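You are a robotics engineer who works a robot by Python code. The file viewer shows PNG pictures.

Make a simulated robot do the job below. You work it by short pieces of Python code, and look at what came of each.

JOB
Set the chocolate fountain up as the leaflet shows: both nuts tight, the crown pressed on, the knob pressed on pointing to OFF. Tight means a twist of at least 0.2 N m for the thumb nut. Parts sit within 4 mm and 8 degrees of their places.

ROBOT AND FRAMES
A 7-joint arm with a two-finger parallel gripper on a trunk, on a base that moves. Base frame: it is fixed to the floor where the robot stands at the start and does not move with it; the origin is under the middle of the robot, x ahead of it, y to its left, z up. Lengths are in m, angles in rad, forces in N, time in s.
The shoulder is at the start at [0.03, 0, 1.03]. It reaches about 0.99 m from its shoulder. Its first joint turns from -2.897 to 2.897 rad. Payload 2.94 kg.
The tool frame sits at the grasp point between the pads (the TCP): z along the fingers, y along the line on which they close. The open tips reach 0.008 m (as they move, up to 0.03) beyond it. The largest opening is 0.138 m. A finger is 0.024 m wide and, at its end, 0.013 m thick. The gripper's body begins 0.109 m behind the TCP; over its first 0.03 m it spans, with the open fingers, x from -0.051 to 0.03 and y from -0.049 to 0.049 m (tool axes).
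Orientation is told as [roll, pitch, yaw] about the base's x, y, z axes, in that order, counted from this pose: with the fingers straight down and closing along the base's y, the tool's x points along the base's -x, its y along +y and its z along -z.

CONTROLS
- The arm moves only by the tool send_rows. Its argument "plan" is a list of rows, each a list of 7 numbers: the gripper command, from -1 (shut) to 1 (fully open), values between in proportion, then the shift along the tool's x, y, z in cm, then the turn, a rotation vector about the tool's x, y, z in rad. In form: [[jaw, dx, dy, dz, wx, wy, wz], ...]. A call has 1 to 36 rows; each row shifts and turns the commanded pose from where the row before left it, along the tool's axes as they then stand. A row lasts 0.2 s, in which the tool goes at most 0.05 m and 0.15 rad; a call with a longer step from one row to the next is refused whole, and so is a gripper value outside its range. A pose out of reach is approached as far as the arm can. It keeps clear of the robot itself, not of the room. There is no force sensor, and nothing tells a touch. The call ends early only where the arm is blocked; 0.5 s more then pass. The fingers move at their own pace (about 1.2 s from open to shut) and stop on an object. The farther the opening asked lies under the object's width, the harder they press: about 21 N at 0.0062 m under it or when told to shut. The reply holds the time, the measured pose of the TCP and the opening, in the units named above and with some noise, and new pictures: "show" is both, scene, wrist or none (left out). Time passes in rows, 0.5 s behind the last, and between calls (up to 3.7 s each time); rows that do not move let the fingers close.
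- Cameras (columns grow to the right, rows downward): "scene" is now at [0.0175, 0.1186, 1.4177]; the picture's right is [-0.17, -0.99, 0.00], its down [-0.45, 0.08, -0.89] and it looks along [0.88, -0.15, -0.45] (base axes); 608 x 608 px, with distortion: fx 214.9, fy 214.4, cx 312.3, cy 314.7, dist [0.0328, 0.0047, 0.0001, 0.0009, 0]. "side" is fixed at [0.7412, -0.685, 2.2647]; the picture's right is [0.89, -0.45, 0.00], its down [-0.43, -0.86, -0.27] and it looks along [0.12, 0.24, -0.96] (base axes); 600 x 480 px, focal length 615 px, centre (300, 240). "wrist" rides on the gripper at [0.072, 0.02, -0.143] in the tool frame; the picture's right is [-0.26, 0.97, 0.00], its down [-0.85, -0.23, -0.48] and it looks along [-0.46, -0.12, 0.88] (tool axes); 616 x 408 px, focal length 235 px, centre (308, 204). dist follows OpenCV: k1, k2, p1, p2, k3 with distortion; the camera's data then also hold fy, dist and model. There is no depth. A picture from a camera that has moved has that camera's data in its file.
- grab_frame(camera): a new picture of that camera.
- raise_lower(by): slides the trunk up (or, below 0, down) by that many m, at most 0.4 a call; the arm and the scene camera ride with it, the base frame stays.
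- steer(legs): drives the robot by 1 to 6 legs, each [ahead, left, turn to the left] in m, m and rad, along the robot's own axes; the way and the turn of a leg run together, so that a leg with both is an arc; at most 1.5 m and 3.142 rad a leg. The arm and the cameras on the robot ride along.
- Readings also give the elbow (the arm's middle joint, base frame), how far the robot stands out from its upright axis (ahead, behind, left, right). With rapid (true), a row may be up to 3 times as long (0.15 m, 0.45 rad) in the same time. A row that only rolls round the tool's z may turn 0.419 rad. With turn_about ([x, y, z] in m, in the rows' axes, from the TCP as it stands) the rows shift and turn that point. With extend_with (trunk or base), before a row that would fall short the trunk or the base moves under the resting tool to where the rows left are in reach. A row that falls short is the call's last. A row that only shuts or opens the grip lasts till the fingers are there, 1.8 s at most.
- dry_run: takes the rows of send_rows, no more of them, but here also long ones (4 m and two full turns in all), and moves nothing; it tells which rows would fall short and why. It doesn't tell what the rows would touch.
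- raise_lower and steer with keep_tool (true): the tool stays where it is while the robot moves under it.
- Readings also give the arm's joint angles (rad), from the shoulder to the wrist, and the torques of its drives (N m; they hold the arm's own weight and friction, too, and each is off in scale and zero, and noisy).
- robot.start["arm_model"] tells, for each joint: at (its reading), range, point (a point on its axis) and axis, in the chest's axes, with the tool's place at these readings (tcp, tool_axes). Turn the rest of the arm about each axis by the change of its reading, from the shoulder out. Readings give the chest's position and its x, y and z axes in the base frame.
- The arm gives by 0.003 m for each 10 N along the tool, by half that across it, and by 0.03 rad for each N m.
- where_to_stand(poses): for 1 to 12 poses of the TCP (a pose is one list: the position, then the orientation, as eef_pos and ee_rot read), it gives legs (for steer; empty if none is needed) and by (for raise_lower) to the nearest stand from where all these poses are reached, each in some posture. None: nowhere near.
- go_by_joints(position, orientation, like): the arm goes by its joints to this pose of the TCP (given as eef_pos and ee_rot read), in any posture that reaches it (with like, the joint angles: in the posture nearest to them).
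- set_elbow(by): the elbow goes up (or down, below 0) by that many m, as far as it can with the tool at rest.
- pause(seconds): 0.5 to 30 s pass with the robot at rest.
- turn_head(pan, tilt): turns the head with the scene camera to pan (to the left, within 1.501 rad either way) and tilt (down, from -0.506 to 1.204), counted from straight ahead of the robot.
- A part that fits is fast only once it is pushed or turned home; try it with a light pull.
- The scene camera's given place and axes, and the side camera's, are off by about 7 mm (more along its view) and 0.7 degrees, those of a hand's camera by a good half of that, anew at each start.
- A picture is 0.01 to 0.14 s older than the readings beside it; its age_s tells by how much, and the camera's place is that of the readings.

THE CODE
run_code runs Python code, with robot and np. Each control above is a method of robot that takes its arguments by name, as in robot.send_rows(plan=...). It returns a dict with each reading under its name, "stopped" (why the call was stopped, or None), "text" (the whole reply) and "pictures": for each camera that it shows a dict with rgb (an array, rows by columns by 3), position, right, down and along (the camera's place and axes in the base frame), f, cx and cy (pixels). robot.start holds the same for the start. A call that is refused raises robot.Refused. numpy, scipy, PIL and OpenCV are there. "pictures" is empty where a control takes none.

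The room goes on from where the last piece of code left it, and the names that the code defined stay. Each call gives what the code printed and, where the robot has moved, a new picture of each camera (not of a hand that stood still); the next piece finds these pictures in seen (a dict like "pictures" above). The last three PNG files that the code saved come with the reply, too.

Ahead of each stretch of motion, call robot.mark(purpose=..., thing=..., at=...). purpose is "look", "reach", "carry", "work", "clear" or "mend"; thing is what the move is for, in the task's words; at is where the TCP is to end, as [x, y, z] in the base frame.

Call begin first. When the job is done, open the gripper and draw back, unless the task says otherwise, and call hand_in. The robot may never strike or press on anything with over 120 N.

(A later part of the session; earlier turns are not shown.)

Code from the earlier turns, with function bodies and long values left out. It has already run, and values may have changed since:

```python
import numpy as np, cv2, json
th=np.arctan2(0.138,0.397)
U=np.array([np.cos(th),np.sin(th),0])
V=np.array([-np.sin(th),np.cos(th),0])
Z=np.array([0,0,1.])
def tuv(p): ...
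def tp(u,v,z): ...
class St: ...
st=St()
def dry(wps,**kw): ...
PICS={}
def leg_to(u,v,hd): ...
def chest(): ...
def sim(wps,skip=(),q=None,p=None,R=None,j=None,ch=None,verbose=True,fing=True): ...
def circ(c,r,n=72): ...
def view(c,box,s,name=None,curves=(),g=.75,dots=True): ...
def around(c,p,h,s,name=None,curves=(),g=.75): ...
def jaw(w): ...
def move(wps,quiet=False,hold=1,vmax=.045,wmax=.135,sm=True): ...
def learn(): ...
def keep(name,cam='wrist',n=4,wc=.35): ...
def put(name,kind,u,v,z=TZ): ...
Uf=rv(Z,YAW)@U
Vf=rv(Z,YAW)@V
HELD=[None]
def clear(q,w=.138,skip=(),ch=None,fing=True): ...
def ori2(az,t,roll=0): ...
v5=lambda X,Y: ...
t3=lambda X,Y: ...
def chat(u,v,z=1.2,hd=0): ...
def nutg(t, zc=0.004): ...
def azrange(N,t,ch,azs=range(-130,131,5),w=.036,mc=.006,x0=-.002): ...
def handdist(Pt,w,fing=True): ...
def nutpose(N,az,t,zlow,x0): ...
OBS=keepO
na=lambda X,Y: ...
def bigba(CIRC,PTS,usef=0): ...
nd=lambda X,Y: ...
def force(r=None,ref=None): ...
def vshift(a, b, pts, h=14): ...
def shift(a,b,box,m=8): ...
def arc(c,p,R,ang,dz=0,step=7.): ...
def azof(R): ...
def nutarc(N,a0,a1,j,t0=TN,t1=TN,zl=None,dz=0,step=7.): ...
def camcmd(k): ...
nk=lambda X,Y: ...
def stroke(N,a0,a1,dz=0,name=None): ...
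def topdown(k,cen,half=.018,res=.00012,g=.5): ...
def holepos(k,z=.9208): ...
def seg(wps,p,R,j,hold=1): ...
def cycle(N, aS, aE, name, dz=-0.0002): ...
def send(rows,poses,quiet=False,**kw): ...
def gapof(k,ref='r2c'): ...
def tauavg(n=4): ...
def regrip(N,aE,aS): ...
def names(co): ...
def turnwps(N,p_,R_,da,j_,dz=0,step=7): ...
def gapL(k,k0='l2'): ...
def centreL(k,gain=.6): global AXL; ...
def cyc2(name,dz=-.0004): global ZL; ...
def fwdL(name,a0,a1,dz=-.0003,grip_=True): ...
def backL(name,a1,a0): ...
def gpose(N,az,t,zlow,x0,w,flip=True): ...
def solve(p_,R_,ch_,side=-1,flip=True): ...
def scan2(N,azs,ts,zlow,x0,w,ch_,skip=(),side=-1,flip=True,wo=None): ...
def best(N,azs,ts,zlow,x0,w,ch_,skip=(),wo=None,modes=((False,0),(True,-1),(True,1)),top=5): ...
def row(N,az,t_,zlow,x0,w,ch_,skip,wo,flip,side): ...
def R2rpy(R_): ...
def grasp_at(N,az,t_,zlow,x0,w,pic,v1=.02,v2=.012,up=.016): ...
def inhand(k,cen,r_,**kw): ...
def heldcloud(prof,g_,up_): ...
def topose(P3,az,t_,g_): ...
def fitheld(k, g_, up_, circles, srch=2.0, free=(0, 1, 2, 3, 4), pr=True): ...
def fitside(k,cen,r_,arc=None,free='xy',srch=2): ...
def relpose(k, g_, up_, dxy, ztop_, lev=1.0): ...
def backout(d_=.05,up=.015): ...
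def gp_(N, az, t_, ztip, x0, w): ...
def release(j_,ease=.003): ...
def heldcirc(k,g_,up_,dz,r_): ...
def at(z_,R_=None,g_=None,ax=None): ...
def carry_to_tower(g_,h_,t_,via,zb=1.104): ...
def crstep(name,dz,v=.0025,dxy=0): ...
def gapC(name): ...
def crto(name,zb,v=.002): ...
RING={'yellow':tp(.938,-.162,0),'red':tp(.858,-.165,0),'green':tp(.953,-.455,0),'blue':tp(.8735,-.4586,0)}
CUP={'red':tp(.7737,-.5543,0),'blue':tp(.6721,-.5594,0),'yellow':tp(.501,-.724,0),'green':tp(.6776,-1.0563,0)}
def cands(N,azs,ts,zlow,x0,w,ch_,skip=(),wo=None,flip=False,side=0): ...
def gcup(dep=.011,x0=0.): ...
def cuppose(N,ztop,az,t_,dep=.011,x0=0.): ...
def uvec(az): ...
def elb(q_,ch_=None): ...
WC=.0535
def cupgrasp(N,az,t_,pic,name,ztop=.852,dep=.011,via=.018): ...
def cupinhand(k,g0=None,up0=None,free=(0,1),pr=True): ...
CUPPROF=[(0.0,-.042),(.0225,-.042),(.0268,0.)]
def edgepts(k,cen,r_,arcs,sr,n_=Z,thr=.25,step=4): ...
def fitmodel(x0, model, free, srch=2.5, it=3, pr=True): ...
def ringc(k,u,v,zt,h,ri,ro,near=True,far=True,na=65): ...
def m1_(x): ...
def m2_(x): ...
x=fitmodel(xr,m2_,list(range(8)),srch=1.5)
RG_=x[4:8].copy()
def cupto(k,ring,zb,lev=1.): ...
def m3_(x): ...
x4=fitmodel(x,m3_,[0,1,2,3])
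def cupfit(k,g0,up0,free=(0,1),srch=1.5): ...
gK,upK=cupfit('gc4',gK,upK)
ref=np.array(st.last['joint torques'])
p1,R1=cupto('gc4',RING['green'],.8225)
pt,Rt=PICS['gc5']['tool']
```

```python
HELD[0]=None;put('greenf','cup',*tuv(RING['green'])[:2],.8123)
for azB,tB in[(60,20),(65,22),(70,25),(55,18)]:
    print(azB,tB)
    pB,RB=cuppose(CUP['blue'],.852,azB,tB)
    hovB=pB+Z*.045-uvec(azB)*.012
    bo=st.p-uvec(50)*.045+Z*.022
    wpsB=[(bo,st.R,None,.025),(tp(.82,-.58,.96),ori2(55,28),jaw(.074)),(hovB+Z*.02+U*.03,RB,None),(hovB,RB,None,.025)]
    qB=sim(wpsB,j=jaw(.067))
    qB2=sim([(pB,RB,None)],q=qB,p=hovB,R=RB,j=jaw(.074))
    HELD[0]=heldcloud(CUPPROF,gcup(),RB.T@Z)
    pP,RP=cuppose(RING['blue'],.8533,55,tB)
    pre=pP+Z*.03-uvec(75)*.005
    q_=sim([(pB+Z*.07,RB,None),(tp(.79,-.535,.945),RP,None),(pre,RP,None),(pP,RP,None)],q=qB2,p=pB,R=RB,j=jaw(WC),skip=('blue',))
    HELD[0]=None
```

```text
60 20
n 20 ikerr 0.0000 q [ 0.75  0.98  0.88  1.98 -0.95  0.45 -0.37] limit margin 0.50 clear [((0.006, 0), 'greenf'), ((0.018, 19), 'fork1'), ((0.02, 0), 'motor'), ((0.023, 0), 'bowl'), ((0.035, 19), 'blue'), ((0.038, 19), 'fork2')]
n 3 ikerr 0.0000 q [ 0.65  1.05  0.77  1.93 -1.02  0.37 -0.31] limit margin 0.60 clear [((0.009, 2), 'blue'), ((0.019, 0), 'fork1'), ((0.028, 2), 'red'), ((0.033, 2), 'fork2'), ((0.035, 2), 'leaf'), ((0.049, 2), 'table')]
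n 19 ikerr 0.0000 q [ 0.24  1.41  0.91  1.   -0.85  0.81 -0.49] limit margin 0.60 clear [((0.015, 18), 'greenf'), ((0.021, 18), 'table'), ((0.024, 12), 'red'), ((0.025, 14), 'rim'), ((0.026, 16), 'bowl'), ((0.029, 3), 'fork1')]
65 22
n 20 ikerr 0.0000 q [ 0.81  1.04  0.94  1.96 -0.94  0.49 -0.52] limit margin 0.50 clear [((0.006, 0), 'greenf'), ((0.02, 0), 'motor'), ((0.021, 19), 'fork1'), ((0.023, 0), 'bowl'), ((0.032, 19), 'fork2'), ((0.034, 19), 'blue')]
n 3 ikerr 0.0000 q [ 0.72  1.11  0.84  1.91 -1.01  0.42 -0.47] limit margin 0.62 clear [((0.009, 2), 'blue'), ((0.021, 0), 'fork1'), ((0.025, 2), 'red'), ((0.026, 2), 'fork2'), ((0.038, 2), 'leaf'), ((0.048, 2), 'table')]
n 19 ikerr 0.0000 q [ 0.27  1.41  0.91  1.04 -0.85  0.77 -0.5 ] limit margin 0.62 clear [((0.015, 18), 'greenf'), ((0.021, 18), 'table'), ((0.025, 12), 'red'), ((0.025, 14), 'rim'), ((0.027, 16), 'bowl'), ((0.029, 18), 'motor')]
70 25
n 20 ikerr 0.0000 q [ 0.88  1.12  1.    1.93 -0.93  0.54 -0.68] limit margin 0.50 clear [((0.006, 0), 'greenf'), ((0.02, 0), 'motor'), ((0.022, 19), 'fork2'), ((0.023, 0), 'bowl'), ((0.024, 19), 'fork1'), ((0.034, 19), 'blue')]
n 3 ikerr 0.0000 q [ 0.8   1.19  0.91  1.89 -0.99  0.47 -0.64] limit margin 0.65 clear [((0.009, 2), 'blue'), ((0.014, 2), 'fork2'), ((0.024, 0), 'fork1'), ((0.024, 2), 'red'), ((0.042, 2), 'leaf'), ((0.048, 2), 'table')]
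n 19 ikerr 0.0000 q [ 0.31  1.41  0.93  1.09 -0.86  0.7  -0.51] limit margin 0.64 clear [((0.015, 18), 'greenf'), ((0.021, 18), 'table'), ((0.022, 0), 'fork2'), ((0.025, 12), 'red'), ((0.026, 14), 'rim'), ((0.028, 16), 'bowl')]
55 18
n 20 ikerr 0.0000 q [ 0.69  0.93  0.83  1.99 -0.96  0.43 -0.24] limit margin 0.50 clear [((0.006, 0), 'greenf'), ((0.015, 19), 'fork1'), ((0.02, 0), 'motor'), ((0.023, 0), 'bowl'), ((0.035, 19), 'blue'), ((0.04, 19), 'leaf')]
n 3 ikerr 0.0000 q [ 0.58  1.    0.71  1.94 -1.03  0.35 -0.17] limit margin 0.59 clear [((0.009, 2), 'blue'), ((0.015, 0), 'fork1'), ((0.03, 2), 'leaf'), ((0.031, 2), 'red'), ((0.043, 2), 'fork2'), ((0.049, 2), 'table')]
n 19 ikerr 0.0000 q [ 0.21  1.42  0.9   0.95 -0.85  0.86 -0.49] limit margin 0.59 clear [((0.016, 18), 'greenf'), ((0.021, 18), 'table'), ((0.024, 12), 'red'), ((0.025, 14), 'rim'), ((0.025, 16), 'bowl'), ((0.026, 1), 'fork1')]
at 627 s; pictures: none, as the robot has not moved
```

```python
azB,tB=65,22
pB,RB=cuppose(CUP['blue'],.852,azB,tB)
hovB=pB+Z*.045-uvec(azB)*.012
bo=st.p-uvec(50)*.045+Z*.022
robot.mark(purpose='clear',thing='green cup',at=[float(x) for x in bo])
release(jaw(.067),ease=-.0005)
keep('gc6',n=4,wc=0)
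robot.mark(purpose='reach',thing='blue cup',at=[float(x) for x in pB])
wpsB=[(bo,st.R,None,.022),(tp(.82,-.58,.96),ori2(55,28),jaw(.074)),(hovB+Z*.02+U*.03,RB,None),(hovB,RB,None,.02)]
move(wpsB);learn()
keep('bc1',n=6)
def cupfind(k,N,zt=.853):
    def m_(x): return [(k,tp(x[0],x[1],x[2]),.0268,[(100,260)]),(k,tp(x[0],x[1],x[2]),.025,[(-75,75)]),(k,tp(x[0],x[1],x[2]-.042),.0222,[(-70,70)])]
    x_=fitmodel([*tuv(N)[:2],zt],m_,[0,1],srch=3.);c_=tp(*x_)
    around(k,c_-Z*.015,55,8,'a.png',[circ(c_,.0268),circ(c_-Z*.042,.0222)],g=.6);return c_*[1,1,0]
Nb=cupfind('bc1',CUP['blue'])
```

```text
t 630.5 tcp [ 0.6631 -0.5775  0.9146] err mm [-1.  -0.9  0.5] rot mrad [ 2. -1.  1.] w 0.0738 
  q [0.829, 1.059, 0.958, 1.96, -0.981, 0.506, -0.492] tau [-0.06, -12.92, 7.81, -2.92, 0.02, -0.28, -0.01] chest z 1.2251
[ 0.6724 -0.5598  0.853 ] inl 70/106
box (np.int64(248), np.int64(103)) s 8
at 631 s; pictures: scene, wrist, side, a.png
```

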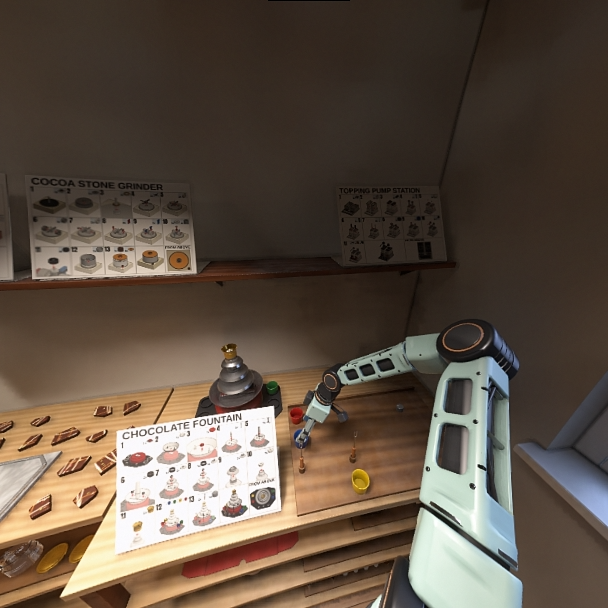

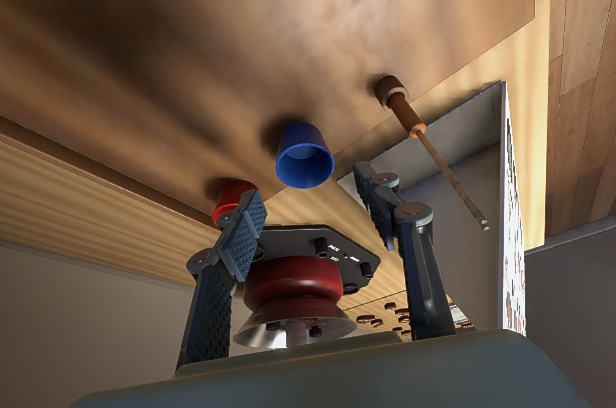

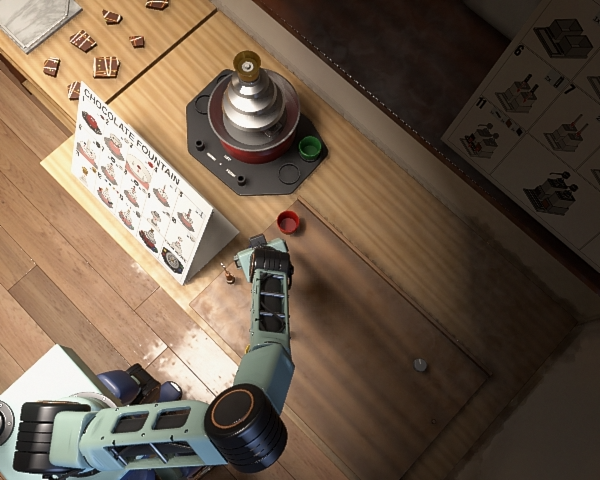

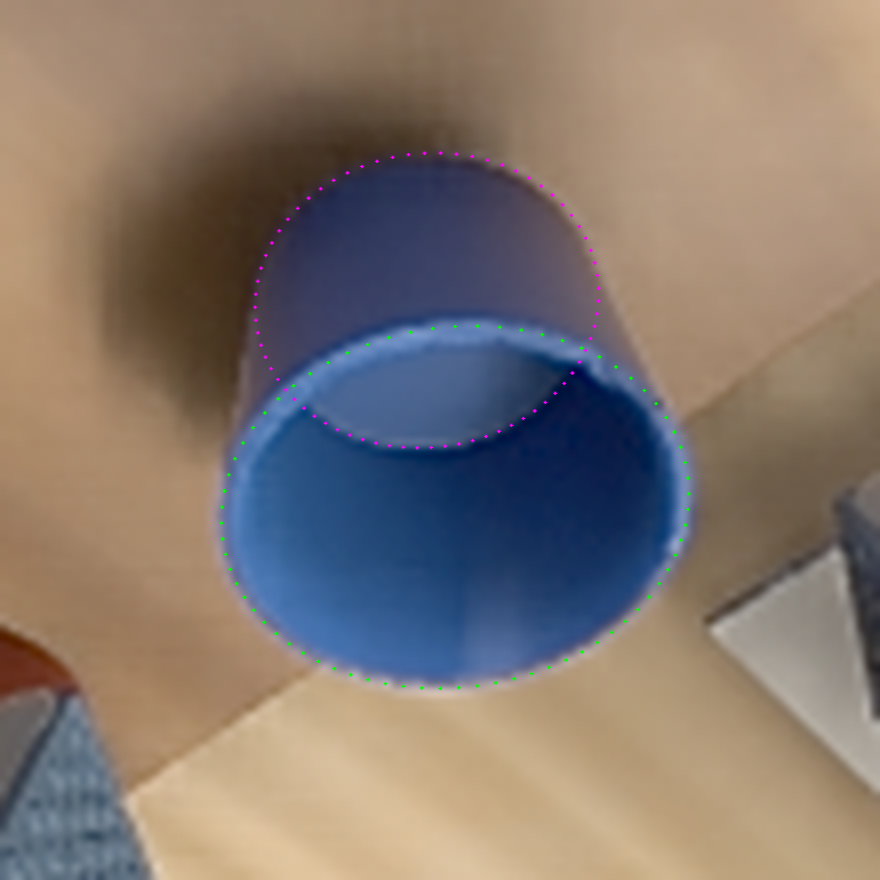

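```python
CUP['blue']=Nb
pB=cupgrasp(Nb,azB,tB,'bc1','bc2')
pt,Rt=PICS['bc2']['tool']
gK,upK=cupfit('bc2',Rt.T@(Nb+Z*.853-pt),Rt.T@Z,srch=2.5)
view('bc2',(220,100,400,260),5,'a.png',[heldcirc('bc2',gK,upK,0,.0268),heldcirc('bc2',gK,upK,-.042,.0222)],g=.6)
HELD[0]=heldcloud(CUPPROF,gK,upK);OBS.pop('blue')
for azP in(40,45,50):
    pP,RP=topose(RING['blue']+Z*.8543,azP,tB,gK)
    pre=pP+Z*.024-uvec(azP)*.003
    w_=[(st.p+Z*.065,st.R,None,.03),(tp(.775,-.545,.955),ori2(55,tB),None),(pre+Z*.025-uvec(azP)*.035,RP,None),(pre,RP,None,.02)]
    q_=sim(w_);sim([(pP,RP,None),(pP,RP,jaw(.066))],q=q_,p=pre,R=RP)
```

```text
t 633.4 tcp [ 0.669  -0.5659  0.8714] err mm [-1.1 -0.3  2.6] rot mrad [ 2. -0.  2.] w 0.0532 
  q [0.737, 1.124, 0.857, 1.909, -1.037, 0.433, -0.456] tau [-0.08, -14.18, 7.63, -1.9, -0.04, -0.35, 0.04] chest z 1.2252
bc2 g [-1.2 -0.2 20.4] up(world uv, deg) [0. 0.] inl 70/105
n 17 ikerr 0.0000 q [ 0.25  1.27  0.8   1.2  -0.89  0.66 -0.09] limit margin 0.62 clear [((0.018, 16), 'bowl'), ((0.027, 11), 'red'), ((0.028, 16), 'motor'), ((0.029, 14), 'rim'), ((0.032, 16), 'greenf'), ((0.034, 0), 'fork2')]
n 3 ikerr 0.0000 q [ 0.24  1.32  0.79  1.16 -0.9   0.63 -0.1 ] limit margin 0.74 clear [((0.02, 2), 'bowl'), ((0.021, 2), 'motor'), ((0.022, 2), 'table'), ((0.024, 2), 'greenf'), ((0.039, 0), 'rim'), ((0.056, 0), 'flange')]
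n 17 ikerr 0.0000 q [ 0.28  1.3   0.85  1.16 -0.88  0.7  -0.22] limit margin 0.62 clear [((0.021, 16), 'bowl'), ((0.027, 11), 'red'), ((0.028, 14), 'rim'), ((0.031, 16), 'greenf'), ((0.031, 16), 'motor'), ((0.034, 0), 'fork2')]
n 3 ikerr 0.0000 q [ 0.26  1.35  0.84  1.13 -0.89  0.68 -0.23] limit margin 0.71 clear [((0.02, 2), 'greenf'), ((0.022, 2), 'table'), ((0.024, 0), 'bowl'), ((0.024, 2), 'motor'), ((0.039, 0), 'rim'), ((0.058, 0), 'flange')]
n 17 ikerr 0.0000 q [ 0.29  1.34  0.9   1.13 -0.87  0.74 -0.35] limit margin 0.62 clear [((0.025, 16), 'bowl'), ((0.026, 14), 'rim'), ((0.028, 11), 'red'), ((0.029, 16), 'greenf'), ((0.033, 16), 'motor'), ((0.034, 0), 'fork2')]
n 3 ikerr 0.0000 q [ 0.27  1.38  0.89  1.09 -0.89  0.72 -0.36] limit margin 0.68 clear [((0.017, 2), 'greenf'), ((0.022, 2), 'table'), ((0.028, 0), 'bowl'), ((0.028, 2), 'motor'), ((0.039, 0), 'rim'), ((0.058, 0), 'flange')]
at 633 s; pictures: scene, wrist, side, a.png
```

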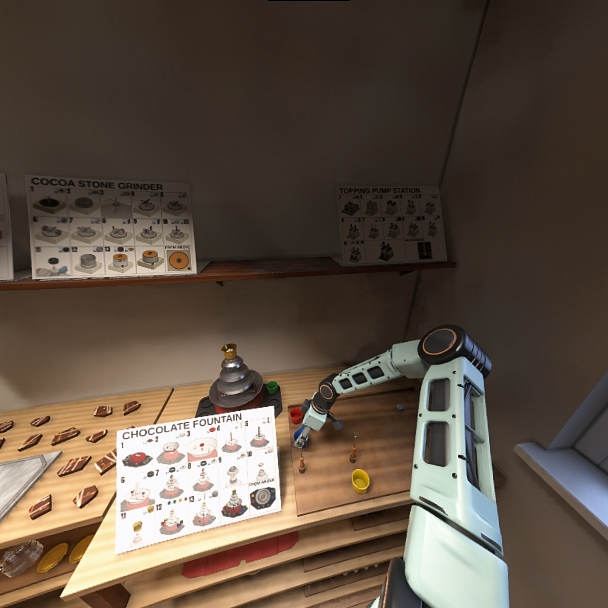

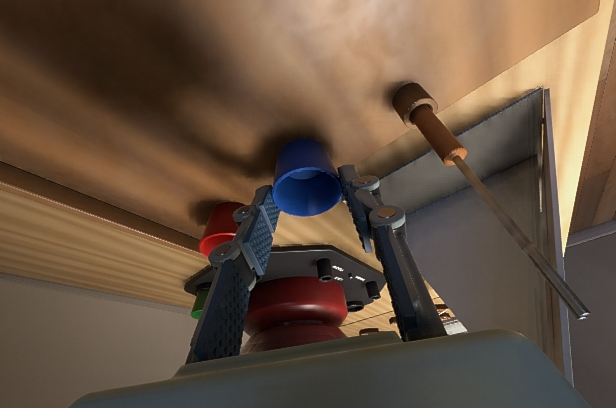

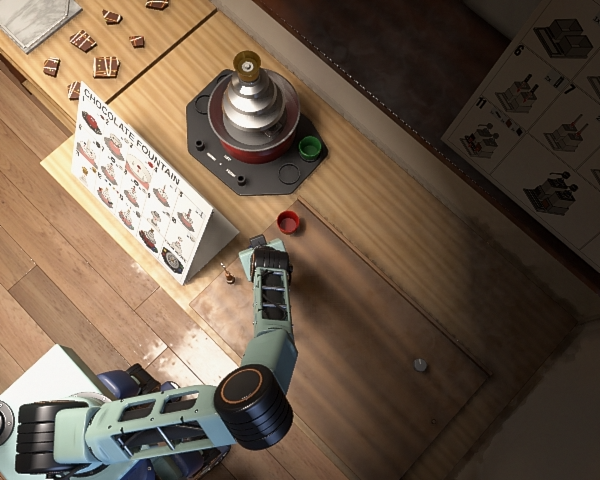

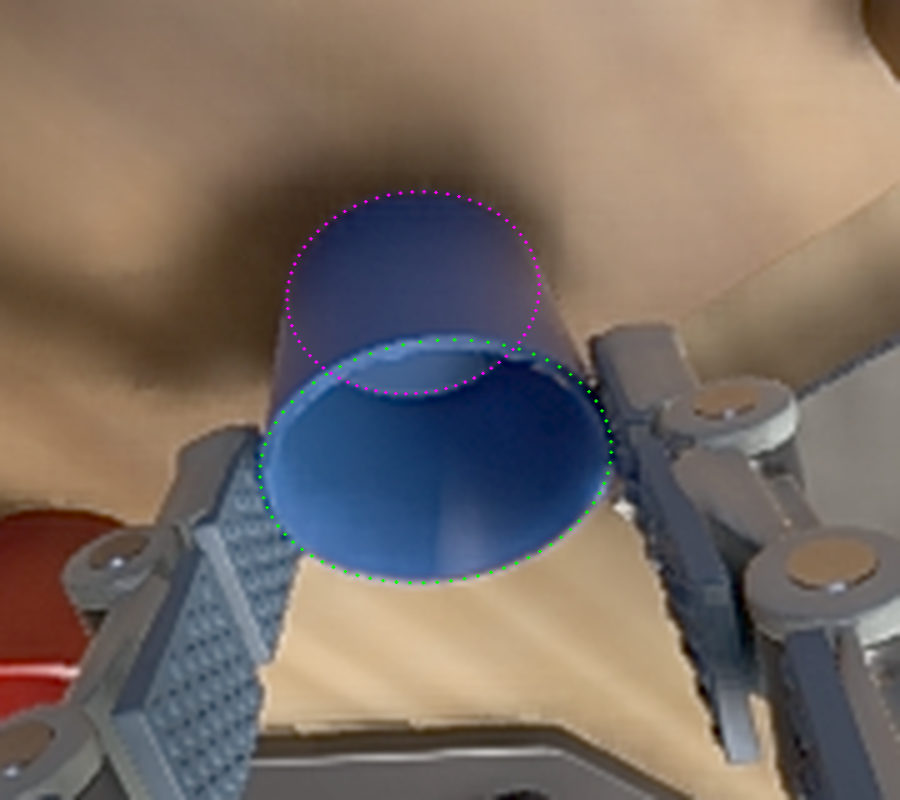

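```python
azP=45
pP,RP=topose(RING['blue']+Z*.8543,azP,tB,gK)
pre=pP+Z*.02-uvec(azP)*.001
w_=[(st.p+Z*.065,st.R,None,.03),(tp(.775,-.545,.955),ori2(55,tB),None),(pre+Z*.028-uvec(azP)*.03,RP,None),(pre,RP,None,.015)]
robot.mark(purpose='carry',thing='blue cup',at=[float(x) for x in pP])
move(w_);learn()
keep('bc3',n=6,wc=0)
def ringmeas(k,name,na=80,zt=None):
    global gK,upK
    gK,upK=cupfit(k,gK,upK)
    pt,Rt=PICS[k]['tool'];cb_=pt+Rt@(gK-upK*.042)
    x_=fitmodel([*tuv(RING[name])[:2],*RG_],lambda x:ringc(k,*x,far=False,na=na),[0,1],srch=2.5)
    print('cup bottom',tuv(cb_),'ring',x_[:2],'diff mm',np.round((tuv(cb_)[:2]-x_[:2])*1e3,1))
    view(k,(250,95,360,225),8,'a.png',[heldcirc(k,gK,upK,0,.0268),heldcirc(k,gK,upK,-.042,.0222),circ(tp(*x_[:3]),x_[4]),circ(tp(*x_[:3]),x_[5]),circ(tp(*x_[:3])-Z*x_[3],x_[5])],g=.55)
    return tp(x_[0],x_[1],0)
rg=ringmeas('bc3','blue')
```

```text
t 636.9 tcp [ 0.8668 -0.4659  0.8942] err mm [ 0.4 -0.1  1.4] rot mrad [-2.  0.  1.] w 0.0532 
  q [0.267, 1.309, 0.846, 1.147, -0.871, 0.698, -0.23] tau [0.2, -19.99, 7.27, -4.57, -0.07, -0.49, 0.09] chest z 1.2247
bc3 g [-1.1 -0.5 20.4] up(world uv, deg) [0.08 0.23] inl 58/102
[ 0.873  -0.4593  0.8209  0.0086  0.0242  0.0278] inl 71/77
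cup bottom [ 0.8732 -0.4603  0.8337] ring [ 0.873  -0.4593] diff mm [ 0.3 -1. ]
at 637 s; pictures: scene, wrist, side, a.png
```

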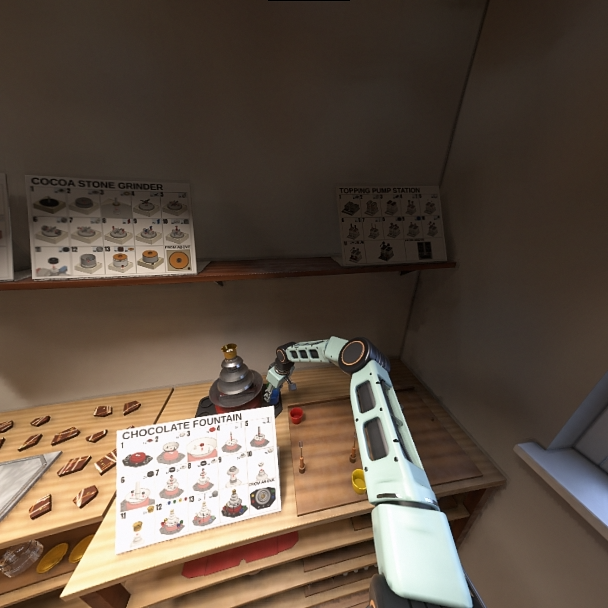

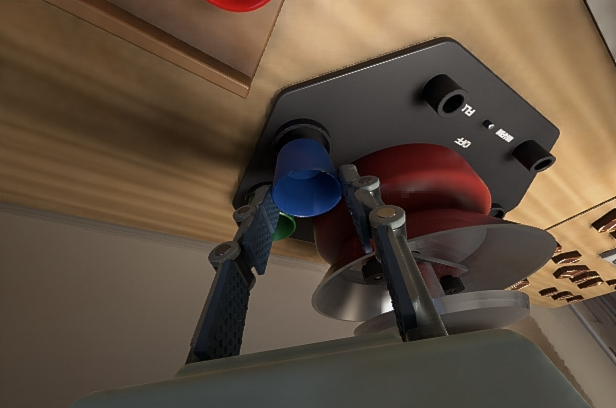

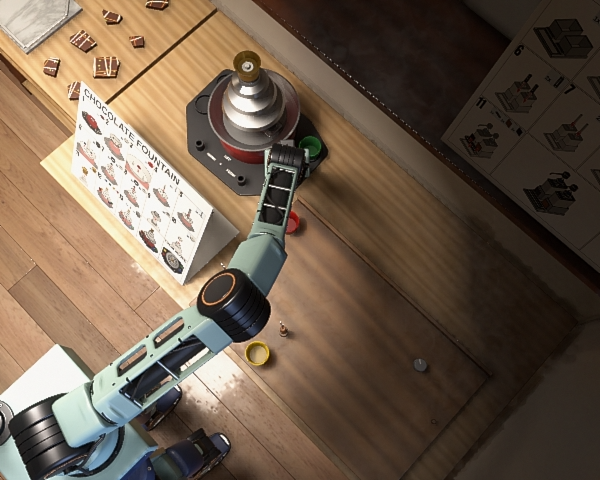

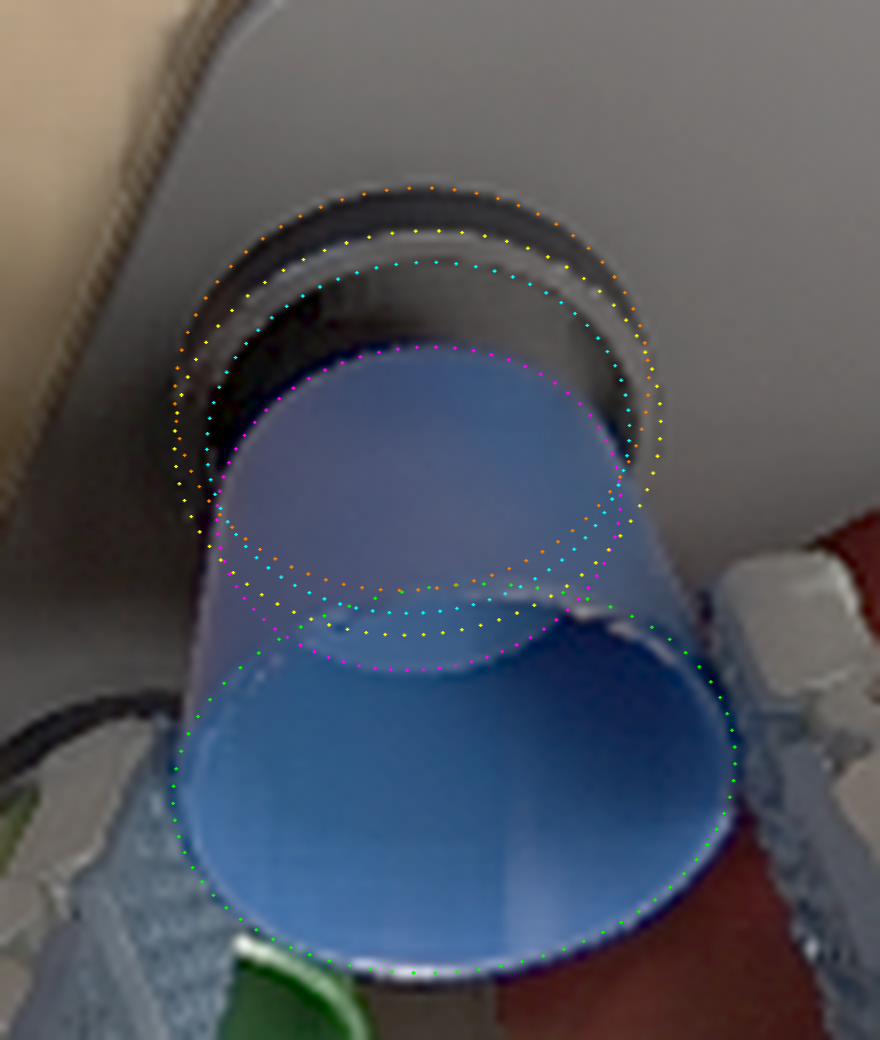

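```python
def cupdown(k,rg,name):
    ref=np.array(st.last['joint torques']);p1,R1=cupto(k,rg,.824)
    move([(p1,R1,None,.008),(p1-Z*.013,R1,None,.005)])
    keep(name,n=6,wc=0)
    pt,Rt=PICS[name]['tool'];print('cup bottom',tuv(pt+Rt@(gK-upK*.042)),tuv(rg),force(st.last,ref),shift(PICS[k],PICS[name],(280,175,335,210)))
    view(name,(250,95,360,225),8,'a.png',[circ(rg+Z*RG_[0],RG_[3])],g=.55)
RING['blue']=rg
cupdown('bc3',rg,'bc4')
```

```text
t 638.5 tcp [ 0.8658 -0.4658  0.8709] err mm [-0.3 -0.7  0.6] rot mrad [-4.  2.  1.] w 0.0532 
  q [0.253, 1.347, 0.826, 1.131, -0.878, 0.668, -0.234] tau [0.13, -20.26, 6.67, -3.74, -0.1, -0.33, 0.0] chest z 1.2247
cup bottom [ 0.8722 -0.4601  0.8104] [ 0.873  -0.4593  0.    ] [-1.77 -0.4   0.06  0.   -0.26  0.03] [-0.0626 -0.0308]
at 639 s; pictures: scene, wrist, side, a.png
```

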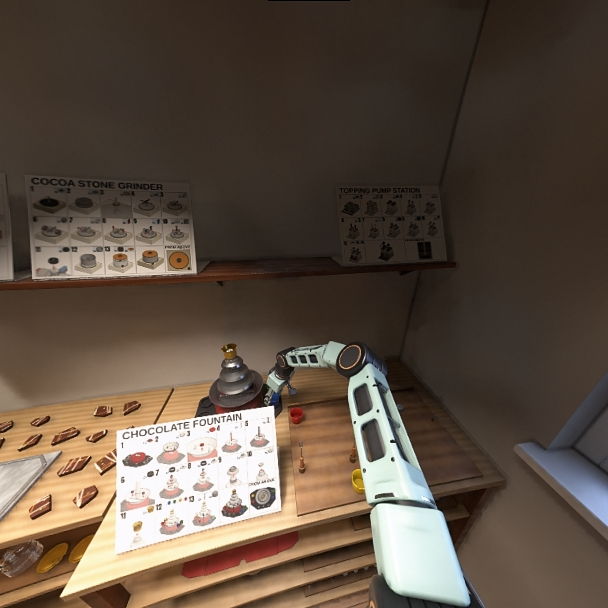

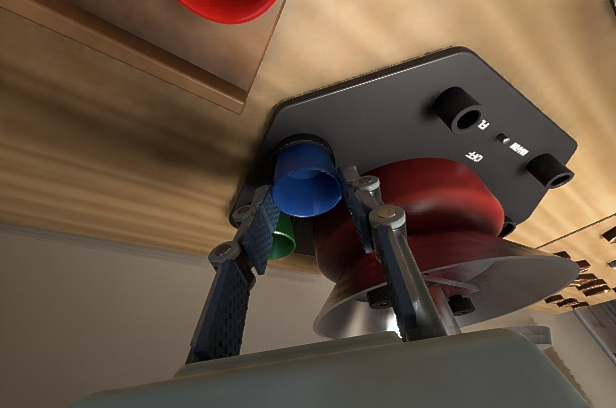

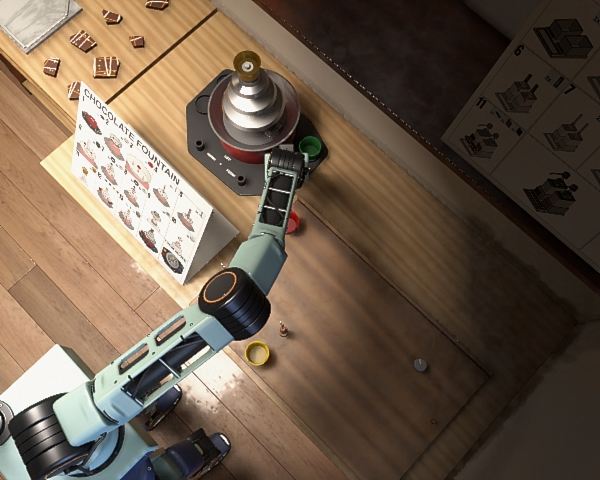

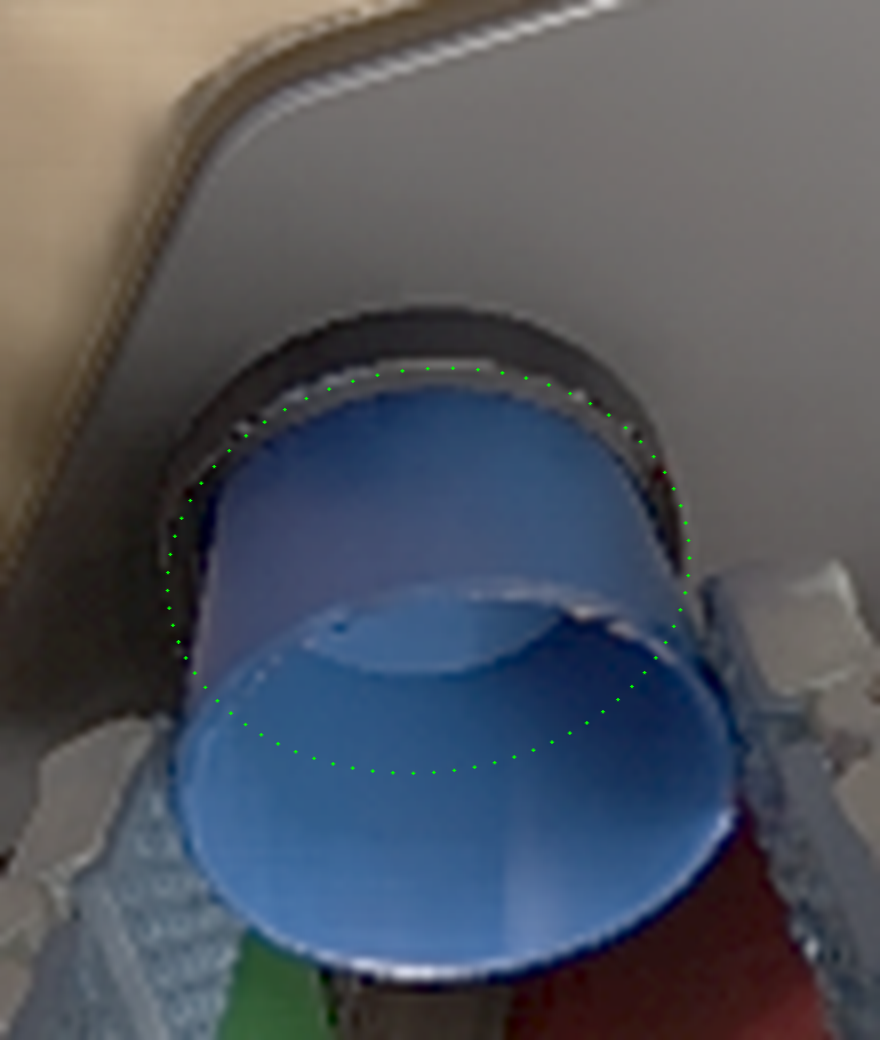

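```python
HELD[0]=None;put('bluef','cup',*tuv(RING['blue'])[:2],.8115)
# left rings by mirroring about the fountain's centre line
def fl_(p): d_=p-tp(.9066,-.3116,0);return np.round([d_@Uf,d_@Vf],4)
print(fl_(RING['blue']),fl_(RING['green']),fl_(RING['red']),fl_(RING['yellow']))
for k,m_ in(('red','blue'),('yellow','green')):
    a_,b_=fl_(RING[m_]);RING[k]=tp(.9066,-.3116,0)+Uf*a_-Vf*b_;print(k,tuv(RING[k]))
put('redf','cup',*tuv(RING['red'])[:2],.8115)
chB=chat(.144,-.22,1.225)
for t_ in(33,37,41):
    for az in(-40,-45,-50,-55):
        p_,R_=cuppose(RING['yellow'],.8533,az,t_);q_,e_=solve(p_,R_,chB,0,False)
        cl=sorted([(round(float(x),3),k) for k,x in clear(q_,.066,('red','yellow'),chB).items() if k!='table'])[:3]
        print(t_,az,'%.4f'%e_,np.round(q_,2),cl)
OBS.pop('redf');
```

```text
[-0.0411 -0.1458] [ 0.0395 -0.1463] [-0.0411  0.1489] [0.0389 0.1478]
red [ 0.8582 -0.1681  0.    ]
yellow [ 0.9386 -0.1635  0.    ]
33 -40 0.0000 [-0.49  1.42 -0.62  0.85  0.16  0.65  1.05] [(0.008, 'bowl'), (0.01, 'motor'), (0.012, 'redf')]
33 -45 0.0000 [-0.48  1.47 -0.66  0.74  0.16  0.75  1.15] [(0.009, 'redf'), (0.01, 'motor'), (0.013, 'bowl')]
33 -50 0.0000 [-0.45  1.52 -0.68  0.6   0.16  0.88  1.25] [(0.007, 'redf'), (0.013, 'motor'), (0.017, 'bowl')]
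33 -55 0.0000 [-0.39  1.62 -0.7   0.36  0.16  1.05  1.35] [(0.004, 'redf'), (0.014, 'motor'), (0.022, 'bowl')]
37 -40 0.0000 [-0.55  1.44 -0.71  0.91  0.18  0.58  1.1 ] [(0.01, 'motor'), (0.01, 'redf'), (0.012, 'bowl')]
37 -45 0.0000 [-0.54  1.49 -0.74  0.8   0.18  0.7   1.2 ] [(0.008, 'redf'), (0.01, 'motor'), (0.017, 'bowl')]
37 -50 0.0000 [-0.51  1.54 -0.76  0.66  0.17  0.83  1.3 ] [(0.006, 'redf'), (0.012, 'motor'), (0.021, 'bowl')]
37 -55 0.0000 [-0.45  1.62 -0.78  0.44  0.16  1.    1.4 ] [(0.003, 'redf'), (0.014, 'motor'), (0.025, 'bowl')]
41 -40 0.0000 [-0.62  1.48 -0.8   0.96  0.21  0.53  1.15] [(0.009, 'redf'), (0.01, 'motor'), (0.016, 'bowl')]
41 -45 0.0000 [-0.6   1.52 -0.83  0.84  0.2   0.66  1.25] [(0.006, 'redf'), (0.01, 'motor'), (0.02, 'bowl')]
41 -50 0.0000 [-0.57  1.57 -0.84  0.7   0.19  0.8   1.35] [(0.004, 'redf'), (0.013, 'motor'), (0.025, 'bowl')]
41 -55 0.0000 [-0.5   1.63 -0.86  0.48  0.17  0.97  1.45] [(0.002, 'redf'), (0.014, 'motor'), (0.027, 'leaf')]
at 639 s; pictures: none, as the robot has not moved
```

```python
CUP['yellow']=tp(.501,-.724,0)
for azY,tY in[(40,36),(45,36),(50,36)]:
    print(azY,tY)
    pY,RY=cuppose(CUP['yellow'],.852,azY,tY);hovY=pY+Z*.045-uvec(azY)*.012
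    bo=st.p-uvec(45)*.03+Z*.04
    wpsY=[(bo,st.R,None,.022),(tp(.76,-.60,1.04),ori2(45,25),jaw(.074)),(tp(.56,-.745,1.06),ori2(azY,30),None),(tp(.49,-.745,.99),ori2(azY,tY),None),(hovY,RY,None,.025)]
    qY=sim(wpsY,j=jaw(.067))
    qY2=sim([(pY,RY,None)],q=qY,p=hovY,R=RY,j=jaw(.074))
    HELD[0]=heldcloud(CUPPROF,gcup(),RY.T@Z)
    pT,RT=tp(.74,-.56,1.15),ori2(-20,tY)
    q_=sim([(pY+Z*.06-U*.003,RY,None),(tp(.50,-.745,1.07),RY,None),(tp(.62,-.70,1.13),ori2(15,tY),None),(pT,RT,None)],q=qY2,p=pY,R=RY,j=jaw(WC),skip=('yellow',))
    dv=-.22-tuv(chest()[0])[1]
    print('  drive',[min(clear(q_,WC,('yellow',),(chest()[0]+V*dv*s,chest()[1])).items(),key=lambda kv:kv[1]) for s in(.25,.5,.75,1)])
    chB=(chest()[0]+V*dv,chest()[1])
    pP,RP=cuppose(RING['yellow'],.8533,-47,tY)
    q_=sim([(tp(.83,-.08,1.06),ori2(-40,tY),None),(pP+Z*.065-uvec(-70)*.07,RP,None),(pP+Z*.022-uvec(-75)*.008,RP,None),(pP,RP,None),(pP,RP,jaw(.066))],q=q_,p=pT+V*dv,R=RT,j=jaw(WC),skip=('yellow',),ch=chB)
    HELD[0]=None
```

```text
40 36
n 35 ikerr 0.0000 q [ 1.67  0.98  0.85  2.47 -1.01  0.07 -0.75] limit margin 0.08 clear [((0.007, 0), 'bluef'), ((0.031, 0), 'bowl'), ((0.031, 0), 'greenf'), ((0.032, 34), 'yellow'), ((0.034, 0), 'motor'), ((0.035, 28), 'fork2')]
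n 3 ikerr 0.0000 q [ 1.43  1.01  0.61  2.42 -1.01 -0.13 -0.74] limit margin 0.11 clear [((0.01, 2), 'yellow'), ((0.036, 2), 'fork2'), ((0.047, 2), 'table')]
n 30 ikerr 0.0000 q [ 0.11  0.33  0.47  1.94 -1.    0.62  1.41] limit margin 0.07 clear [((0.034, 0), 'table'), ((0.038, 0), 'fork2')]
  drive [('leaf', np.float64(0.09322420622947039)), ('leaf', np.float64(0.0932242062294706)), ('leaf', np.float64(0.0932242062294705)), ('leaf', np.float64(0.09322420622947039))]
n 23 ikerr 0.0000 q [-0.17  1.43  0.29  0.73 -1.1   0.93  1.66] limit margin 0.63 clear [((0.011, 22), 'motor'), ((0.017, 19), 'bowl'), ((0.021, 22), 'table'), ((0.041, 22), 'flange'), ((0.047, 22), 'studL'), ((0.05, 22), 'nut2')]
45 36
n 35 ikerr 0.0000 q [ 1.74  1.07  0.94  2.42 -1.01  0.22 -0.84] limit margin 0.12 clear [((0.007, 0), 'bluef'), ((0.031, 0), 'bowl'), ((0.031, 0), 'greenf'), ((0.032, 28), 'fork2'), ((0.032, 34), 'yellow'), ((0.034, 0), 'motor')]
n 3 ikerr 0.0000 q [ 1.55  1.09  0.74  2.37 -1.08  0.05 -0.79] limit margin 0.16 clear [((0.01, 2), 'yellow'), ((0.032, 2), 'fork2'), ((0.047, 2), 'table')]
n 30 ikerr 0.0000 q [ 0.09  0.32  0.45  1.94 -0.99  0.61  1.41] limit margin 0.11 clear [((0.034, 0), 'table'), ((0.035, 0), 'fork2')]
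  drive [('leaf', np.float64(0.0932241576520815)), ('leaf', np.float64(0.0932241576520815)), ('leaf', np.float64(0.0932241576520815)), ('leaf', np.float64(0.0932241576520815))]
n 23 ikerr 0.0000 q [-0.18  1.42  0.28  0.73 -1.08  0.93  1.65] limit margin 0.64 clear [((0.011, 22), 'motor'), ((0.017, 19), 'bowl'), ((0.021, 22), 'table'), ((0.041, 22), 'flange'), ((0.047, 22), 'studL'), ((0.05, 22), 'nut2')]
50 36
n 35 ikerr 0.0000 q [ 1.77  1.14  1.    2.38 -0.99  0.35 -0.94] limit margin 0.16 clear [((0.007, 0), 'bluef'), ((0.03, 28), 'fork2'), ((0.031, 0), 'bowl'), ((0.031, 0), 'greenf'), ((0.032, 34), 'yellow'), ((0.034, 0), 'motor')]
n 3 ikerr 0.0000 q [ 1.63  1.18  0.84  2.33 -1.08  0.21 -0.88] limit margin 0.20 clear [((0.01, 2), 'yellow'), ((0.029, 2), 'fork2'), ((0.047, 2), 'table')]
n 30 ikerr 0.0000 q [ 0.08  0.32  0.43  1.94 -0.99  0.61  1.4 ] limit margin 0.16 clear [((0.033, 0), 'fork2'), ((0.034, 0), 'table')]
  drive [('leaf', np.float64(0.09322412993464921)), ('leaf', np.float64(0.0932241299346491)), ('leaf', np.float64(0.09322412993464932)), ('leaf', np.float64(0.09322412993464921))]
n 23 ikerr 0.0000 q [-0.18  1.42  0.27  0.73 -1.07  0.92  1.65] limit margin 0.64 clear [((0.011, 22), 'motor'), ((0.017, 19), 'bowl'), ((0.021, 22), 'table'), ((0.041, 22), 'flange'), ((0.047, 22), 'studL'), ((0.05, 22), 'nut2')]
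at 639 s; pictures: none, as the robot has not moved
```

```python
azY,tY=48,36
pY,RY=cuppose(CUP['yellow'],.852,azY,tY);hovY=pY+Z*.045-uvec(azY)*.012
bo=st.p-uvec(45)*.03+Z*.04
wpsY=[(bo,st.R,None,.022),(tp(.76,-.60,1.03),ori2(45,25),jaw(.074)),(tp(.56,-.76,1.06),ori2(azY,30),None),(tp(.485,-.755,.99),ori2(azY,tY),None),(hovY,RY,None,.025)]
d_=dry(wpsY);print(d_)
sim(wpsY,j=jaw(.067))
```

```text
('every row is in reach', 20)
n 36 ikerr 0.0000 q [ 1.76  1.11  0.98  2.39 -1.    0.3  -0.9 ] limit margin 0.16 clear [((0.007, 0), 'bluef'), ((0.031, 0), 'bowl'), ((0.031, 0), 'greenf'), ((0.032, 35), 'yellow'), ((0.034, 0), 'motor'), ((0.039, 29), 'fork2')]
at 639 s; pictures: scene, wrist, side
```

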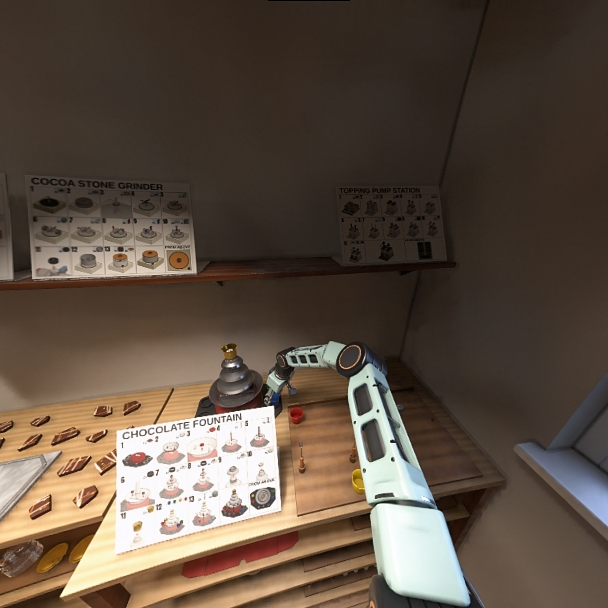

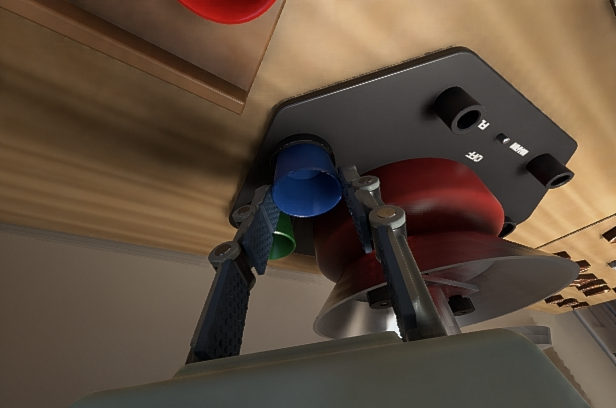

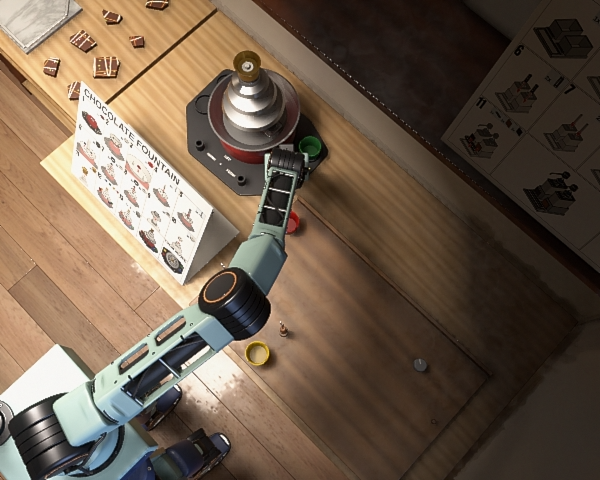

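```python
robot.mark(purpose='clear',thing='blue cup',at=[float(x) for x in bo])
release(jaw(.067),ease=-.0003)
keep('bc5',n=4,wc=0);print(shift(PICS['bc4'],PICS['bc5'],(285,170,330,210)))
robot.mark(purpose='reach',thing='yellow cup',at=[float(x) for x in pY])
move(wpsY);learn()
keep('yc1',n=6)
Ny=cupfind('yc1',CUP['yellow'])
```

```text
[0.2492 0.3675]
t 644.3 tcp [ 0.4857 -0.741   0.913 ] err mm [0. 0. 1.] rot mrad [ 3. -1. -0.] w 0.0739 
  q [1.768, 1.127, 0.984, 2.391, -1.021, 0.312, -0.883] tau [-0.48, -10.19, 6.59, 0.15, 0.05, -0.42, 0.1] chest z 1.2263
[ 0.5035 -0.7236  0.853 ] inl 90/107
box (np.int64(244), np.int64(90)) s 8
at 644 s; pictures: scene, wrist, side, a.png
```

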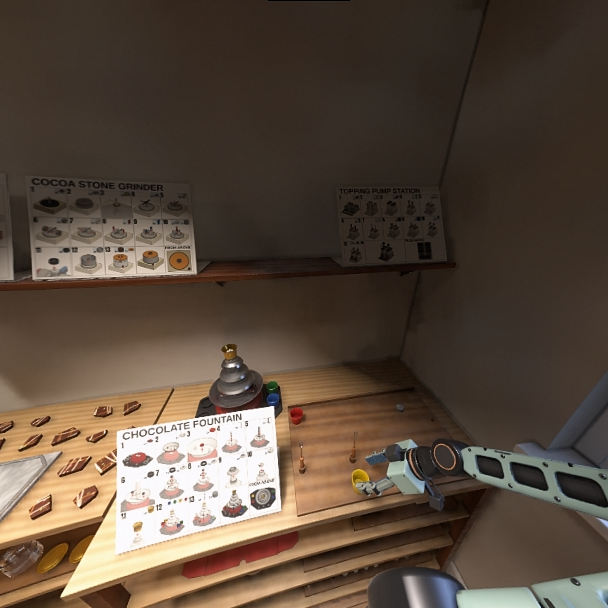

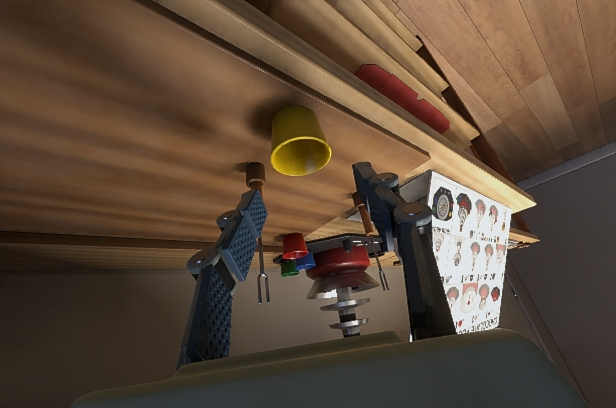

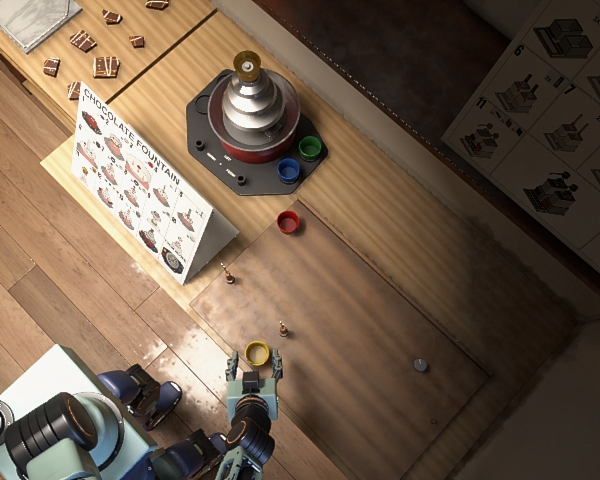

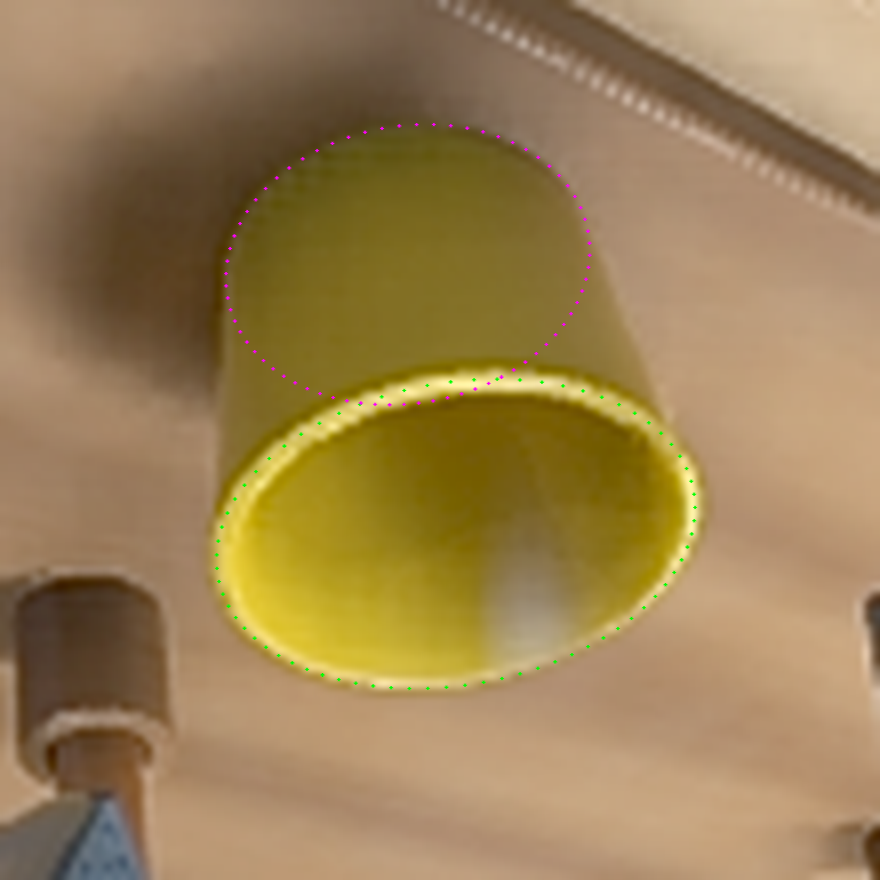

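```python
CUP['yellow']=Ny
pY=cupgrasp(Ny,azY,tY,'yc1','yc2',dep=.0105)
pt,Rt=PICS['yc2']['tool']
gK,upK=cupfit('yc2',Rt.T@(Ny+Z*.853-pt),Rt.T@Z,srch=2.5)
view('yc2',(220,100,400,260),5,'a.png',[heldcirc('yc2',gK,upK,0,.0268),heldcirc('yc2',gK,upK,-.042,.0222)],g=.6)
HELD[0]=heldcloud(CUPPROF,gK,upK);OBS.pop('yellow')
pT,RT=tp(.76,-.53,1.13),ori2(-25,tY)
wT=[(st.p+Z*.06-U*.003,st.R,None,.03),(tp(.505,-.75,1.06),st.R,None),(tp(.62,-.70,1.12),ori2(15,tY),None),(pT,RT,None)]
q_=sim(wT)
dv=-.21-tuv(chest()[0])[1]
print('  drive',[min(clear(q_,WC,(),(chest()[0]+V*dv*s,chest()[1])).items(),key=lambda kv:kv[1]) for s in(.25,.5,.75,1)])
print(leg_to(.144,-.21,th))
```

```text
t 646.6 tcp [ 0.4959 -0.7321  0.8693] err mm [-0.1 -0.3  2.6] rot mrad [ 2. -2.  1.] w 0.0525 
  q [1.602, 1.155, 0.812, 2.342, -1.103, 0.162, -0.826] tau [0.19, -10.14, 6.11, 0.7, -0.06, -0.29, -0.01] chest z 1.2263
yc2 g [-0.6 -0.7 20.7] up(world uv, deg) [0. 0.] inl 57/111
n 30 ikerr 0.0000 q [-0.27  0.42  0.12  1.83 -0.91  0.63  1.48] limit margin 0.15 clear [((0.034, 6), 'fork2'), ((0.038, 0), 'table')]
  drive [('leaf', np.float64(0.10213506063724255)), ('tierSf', np.float64(0.07169086460875602)), ('tierSf', np.float64(0.09711542151951397)), ('leaf', np.float64(0.10226537310536117))]
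[-0.00048140509689836614, 0.41893369841832256, 0.005422487442847623]
at 647 s; pictures: scene, wrist, side, a.png
```

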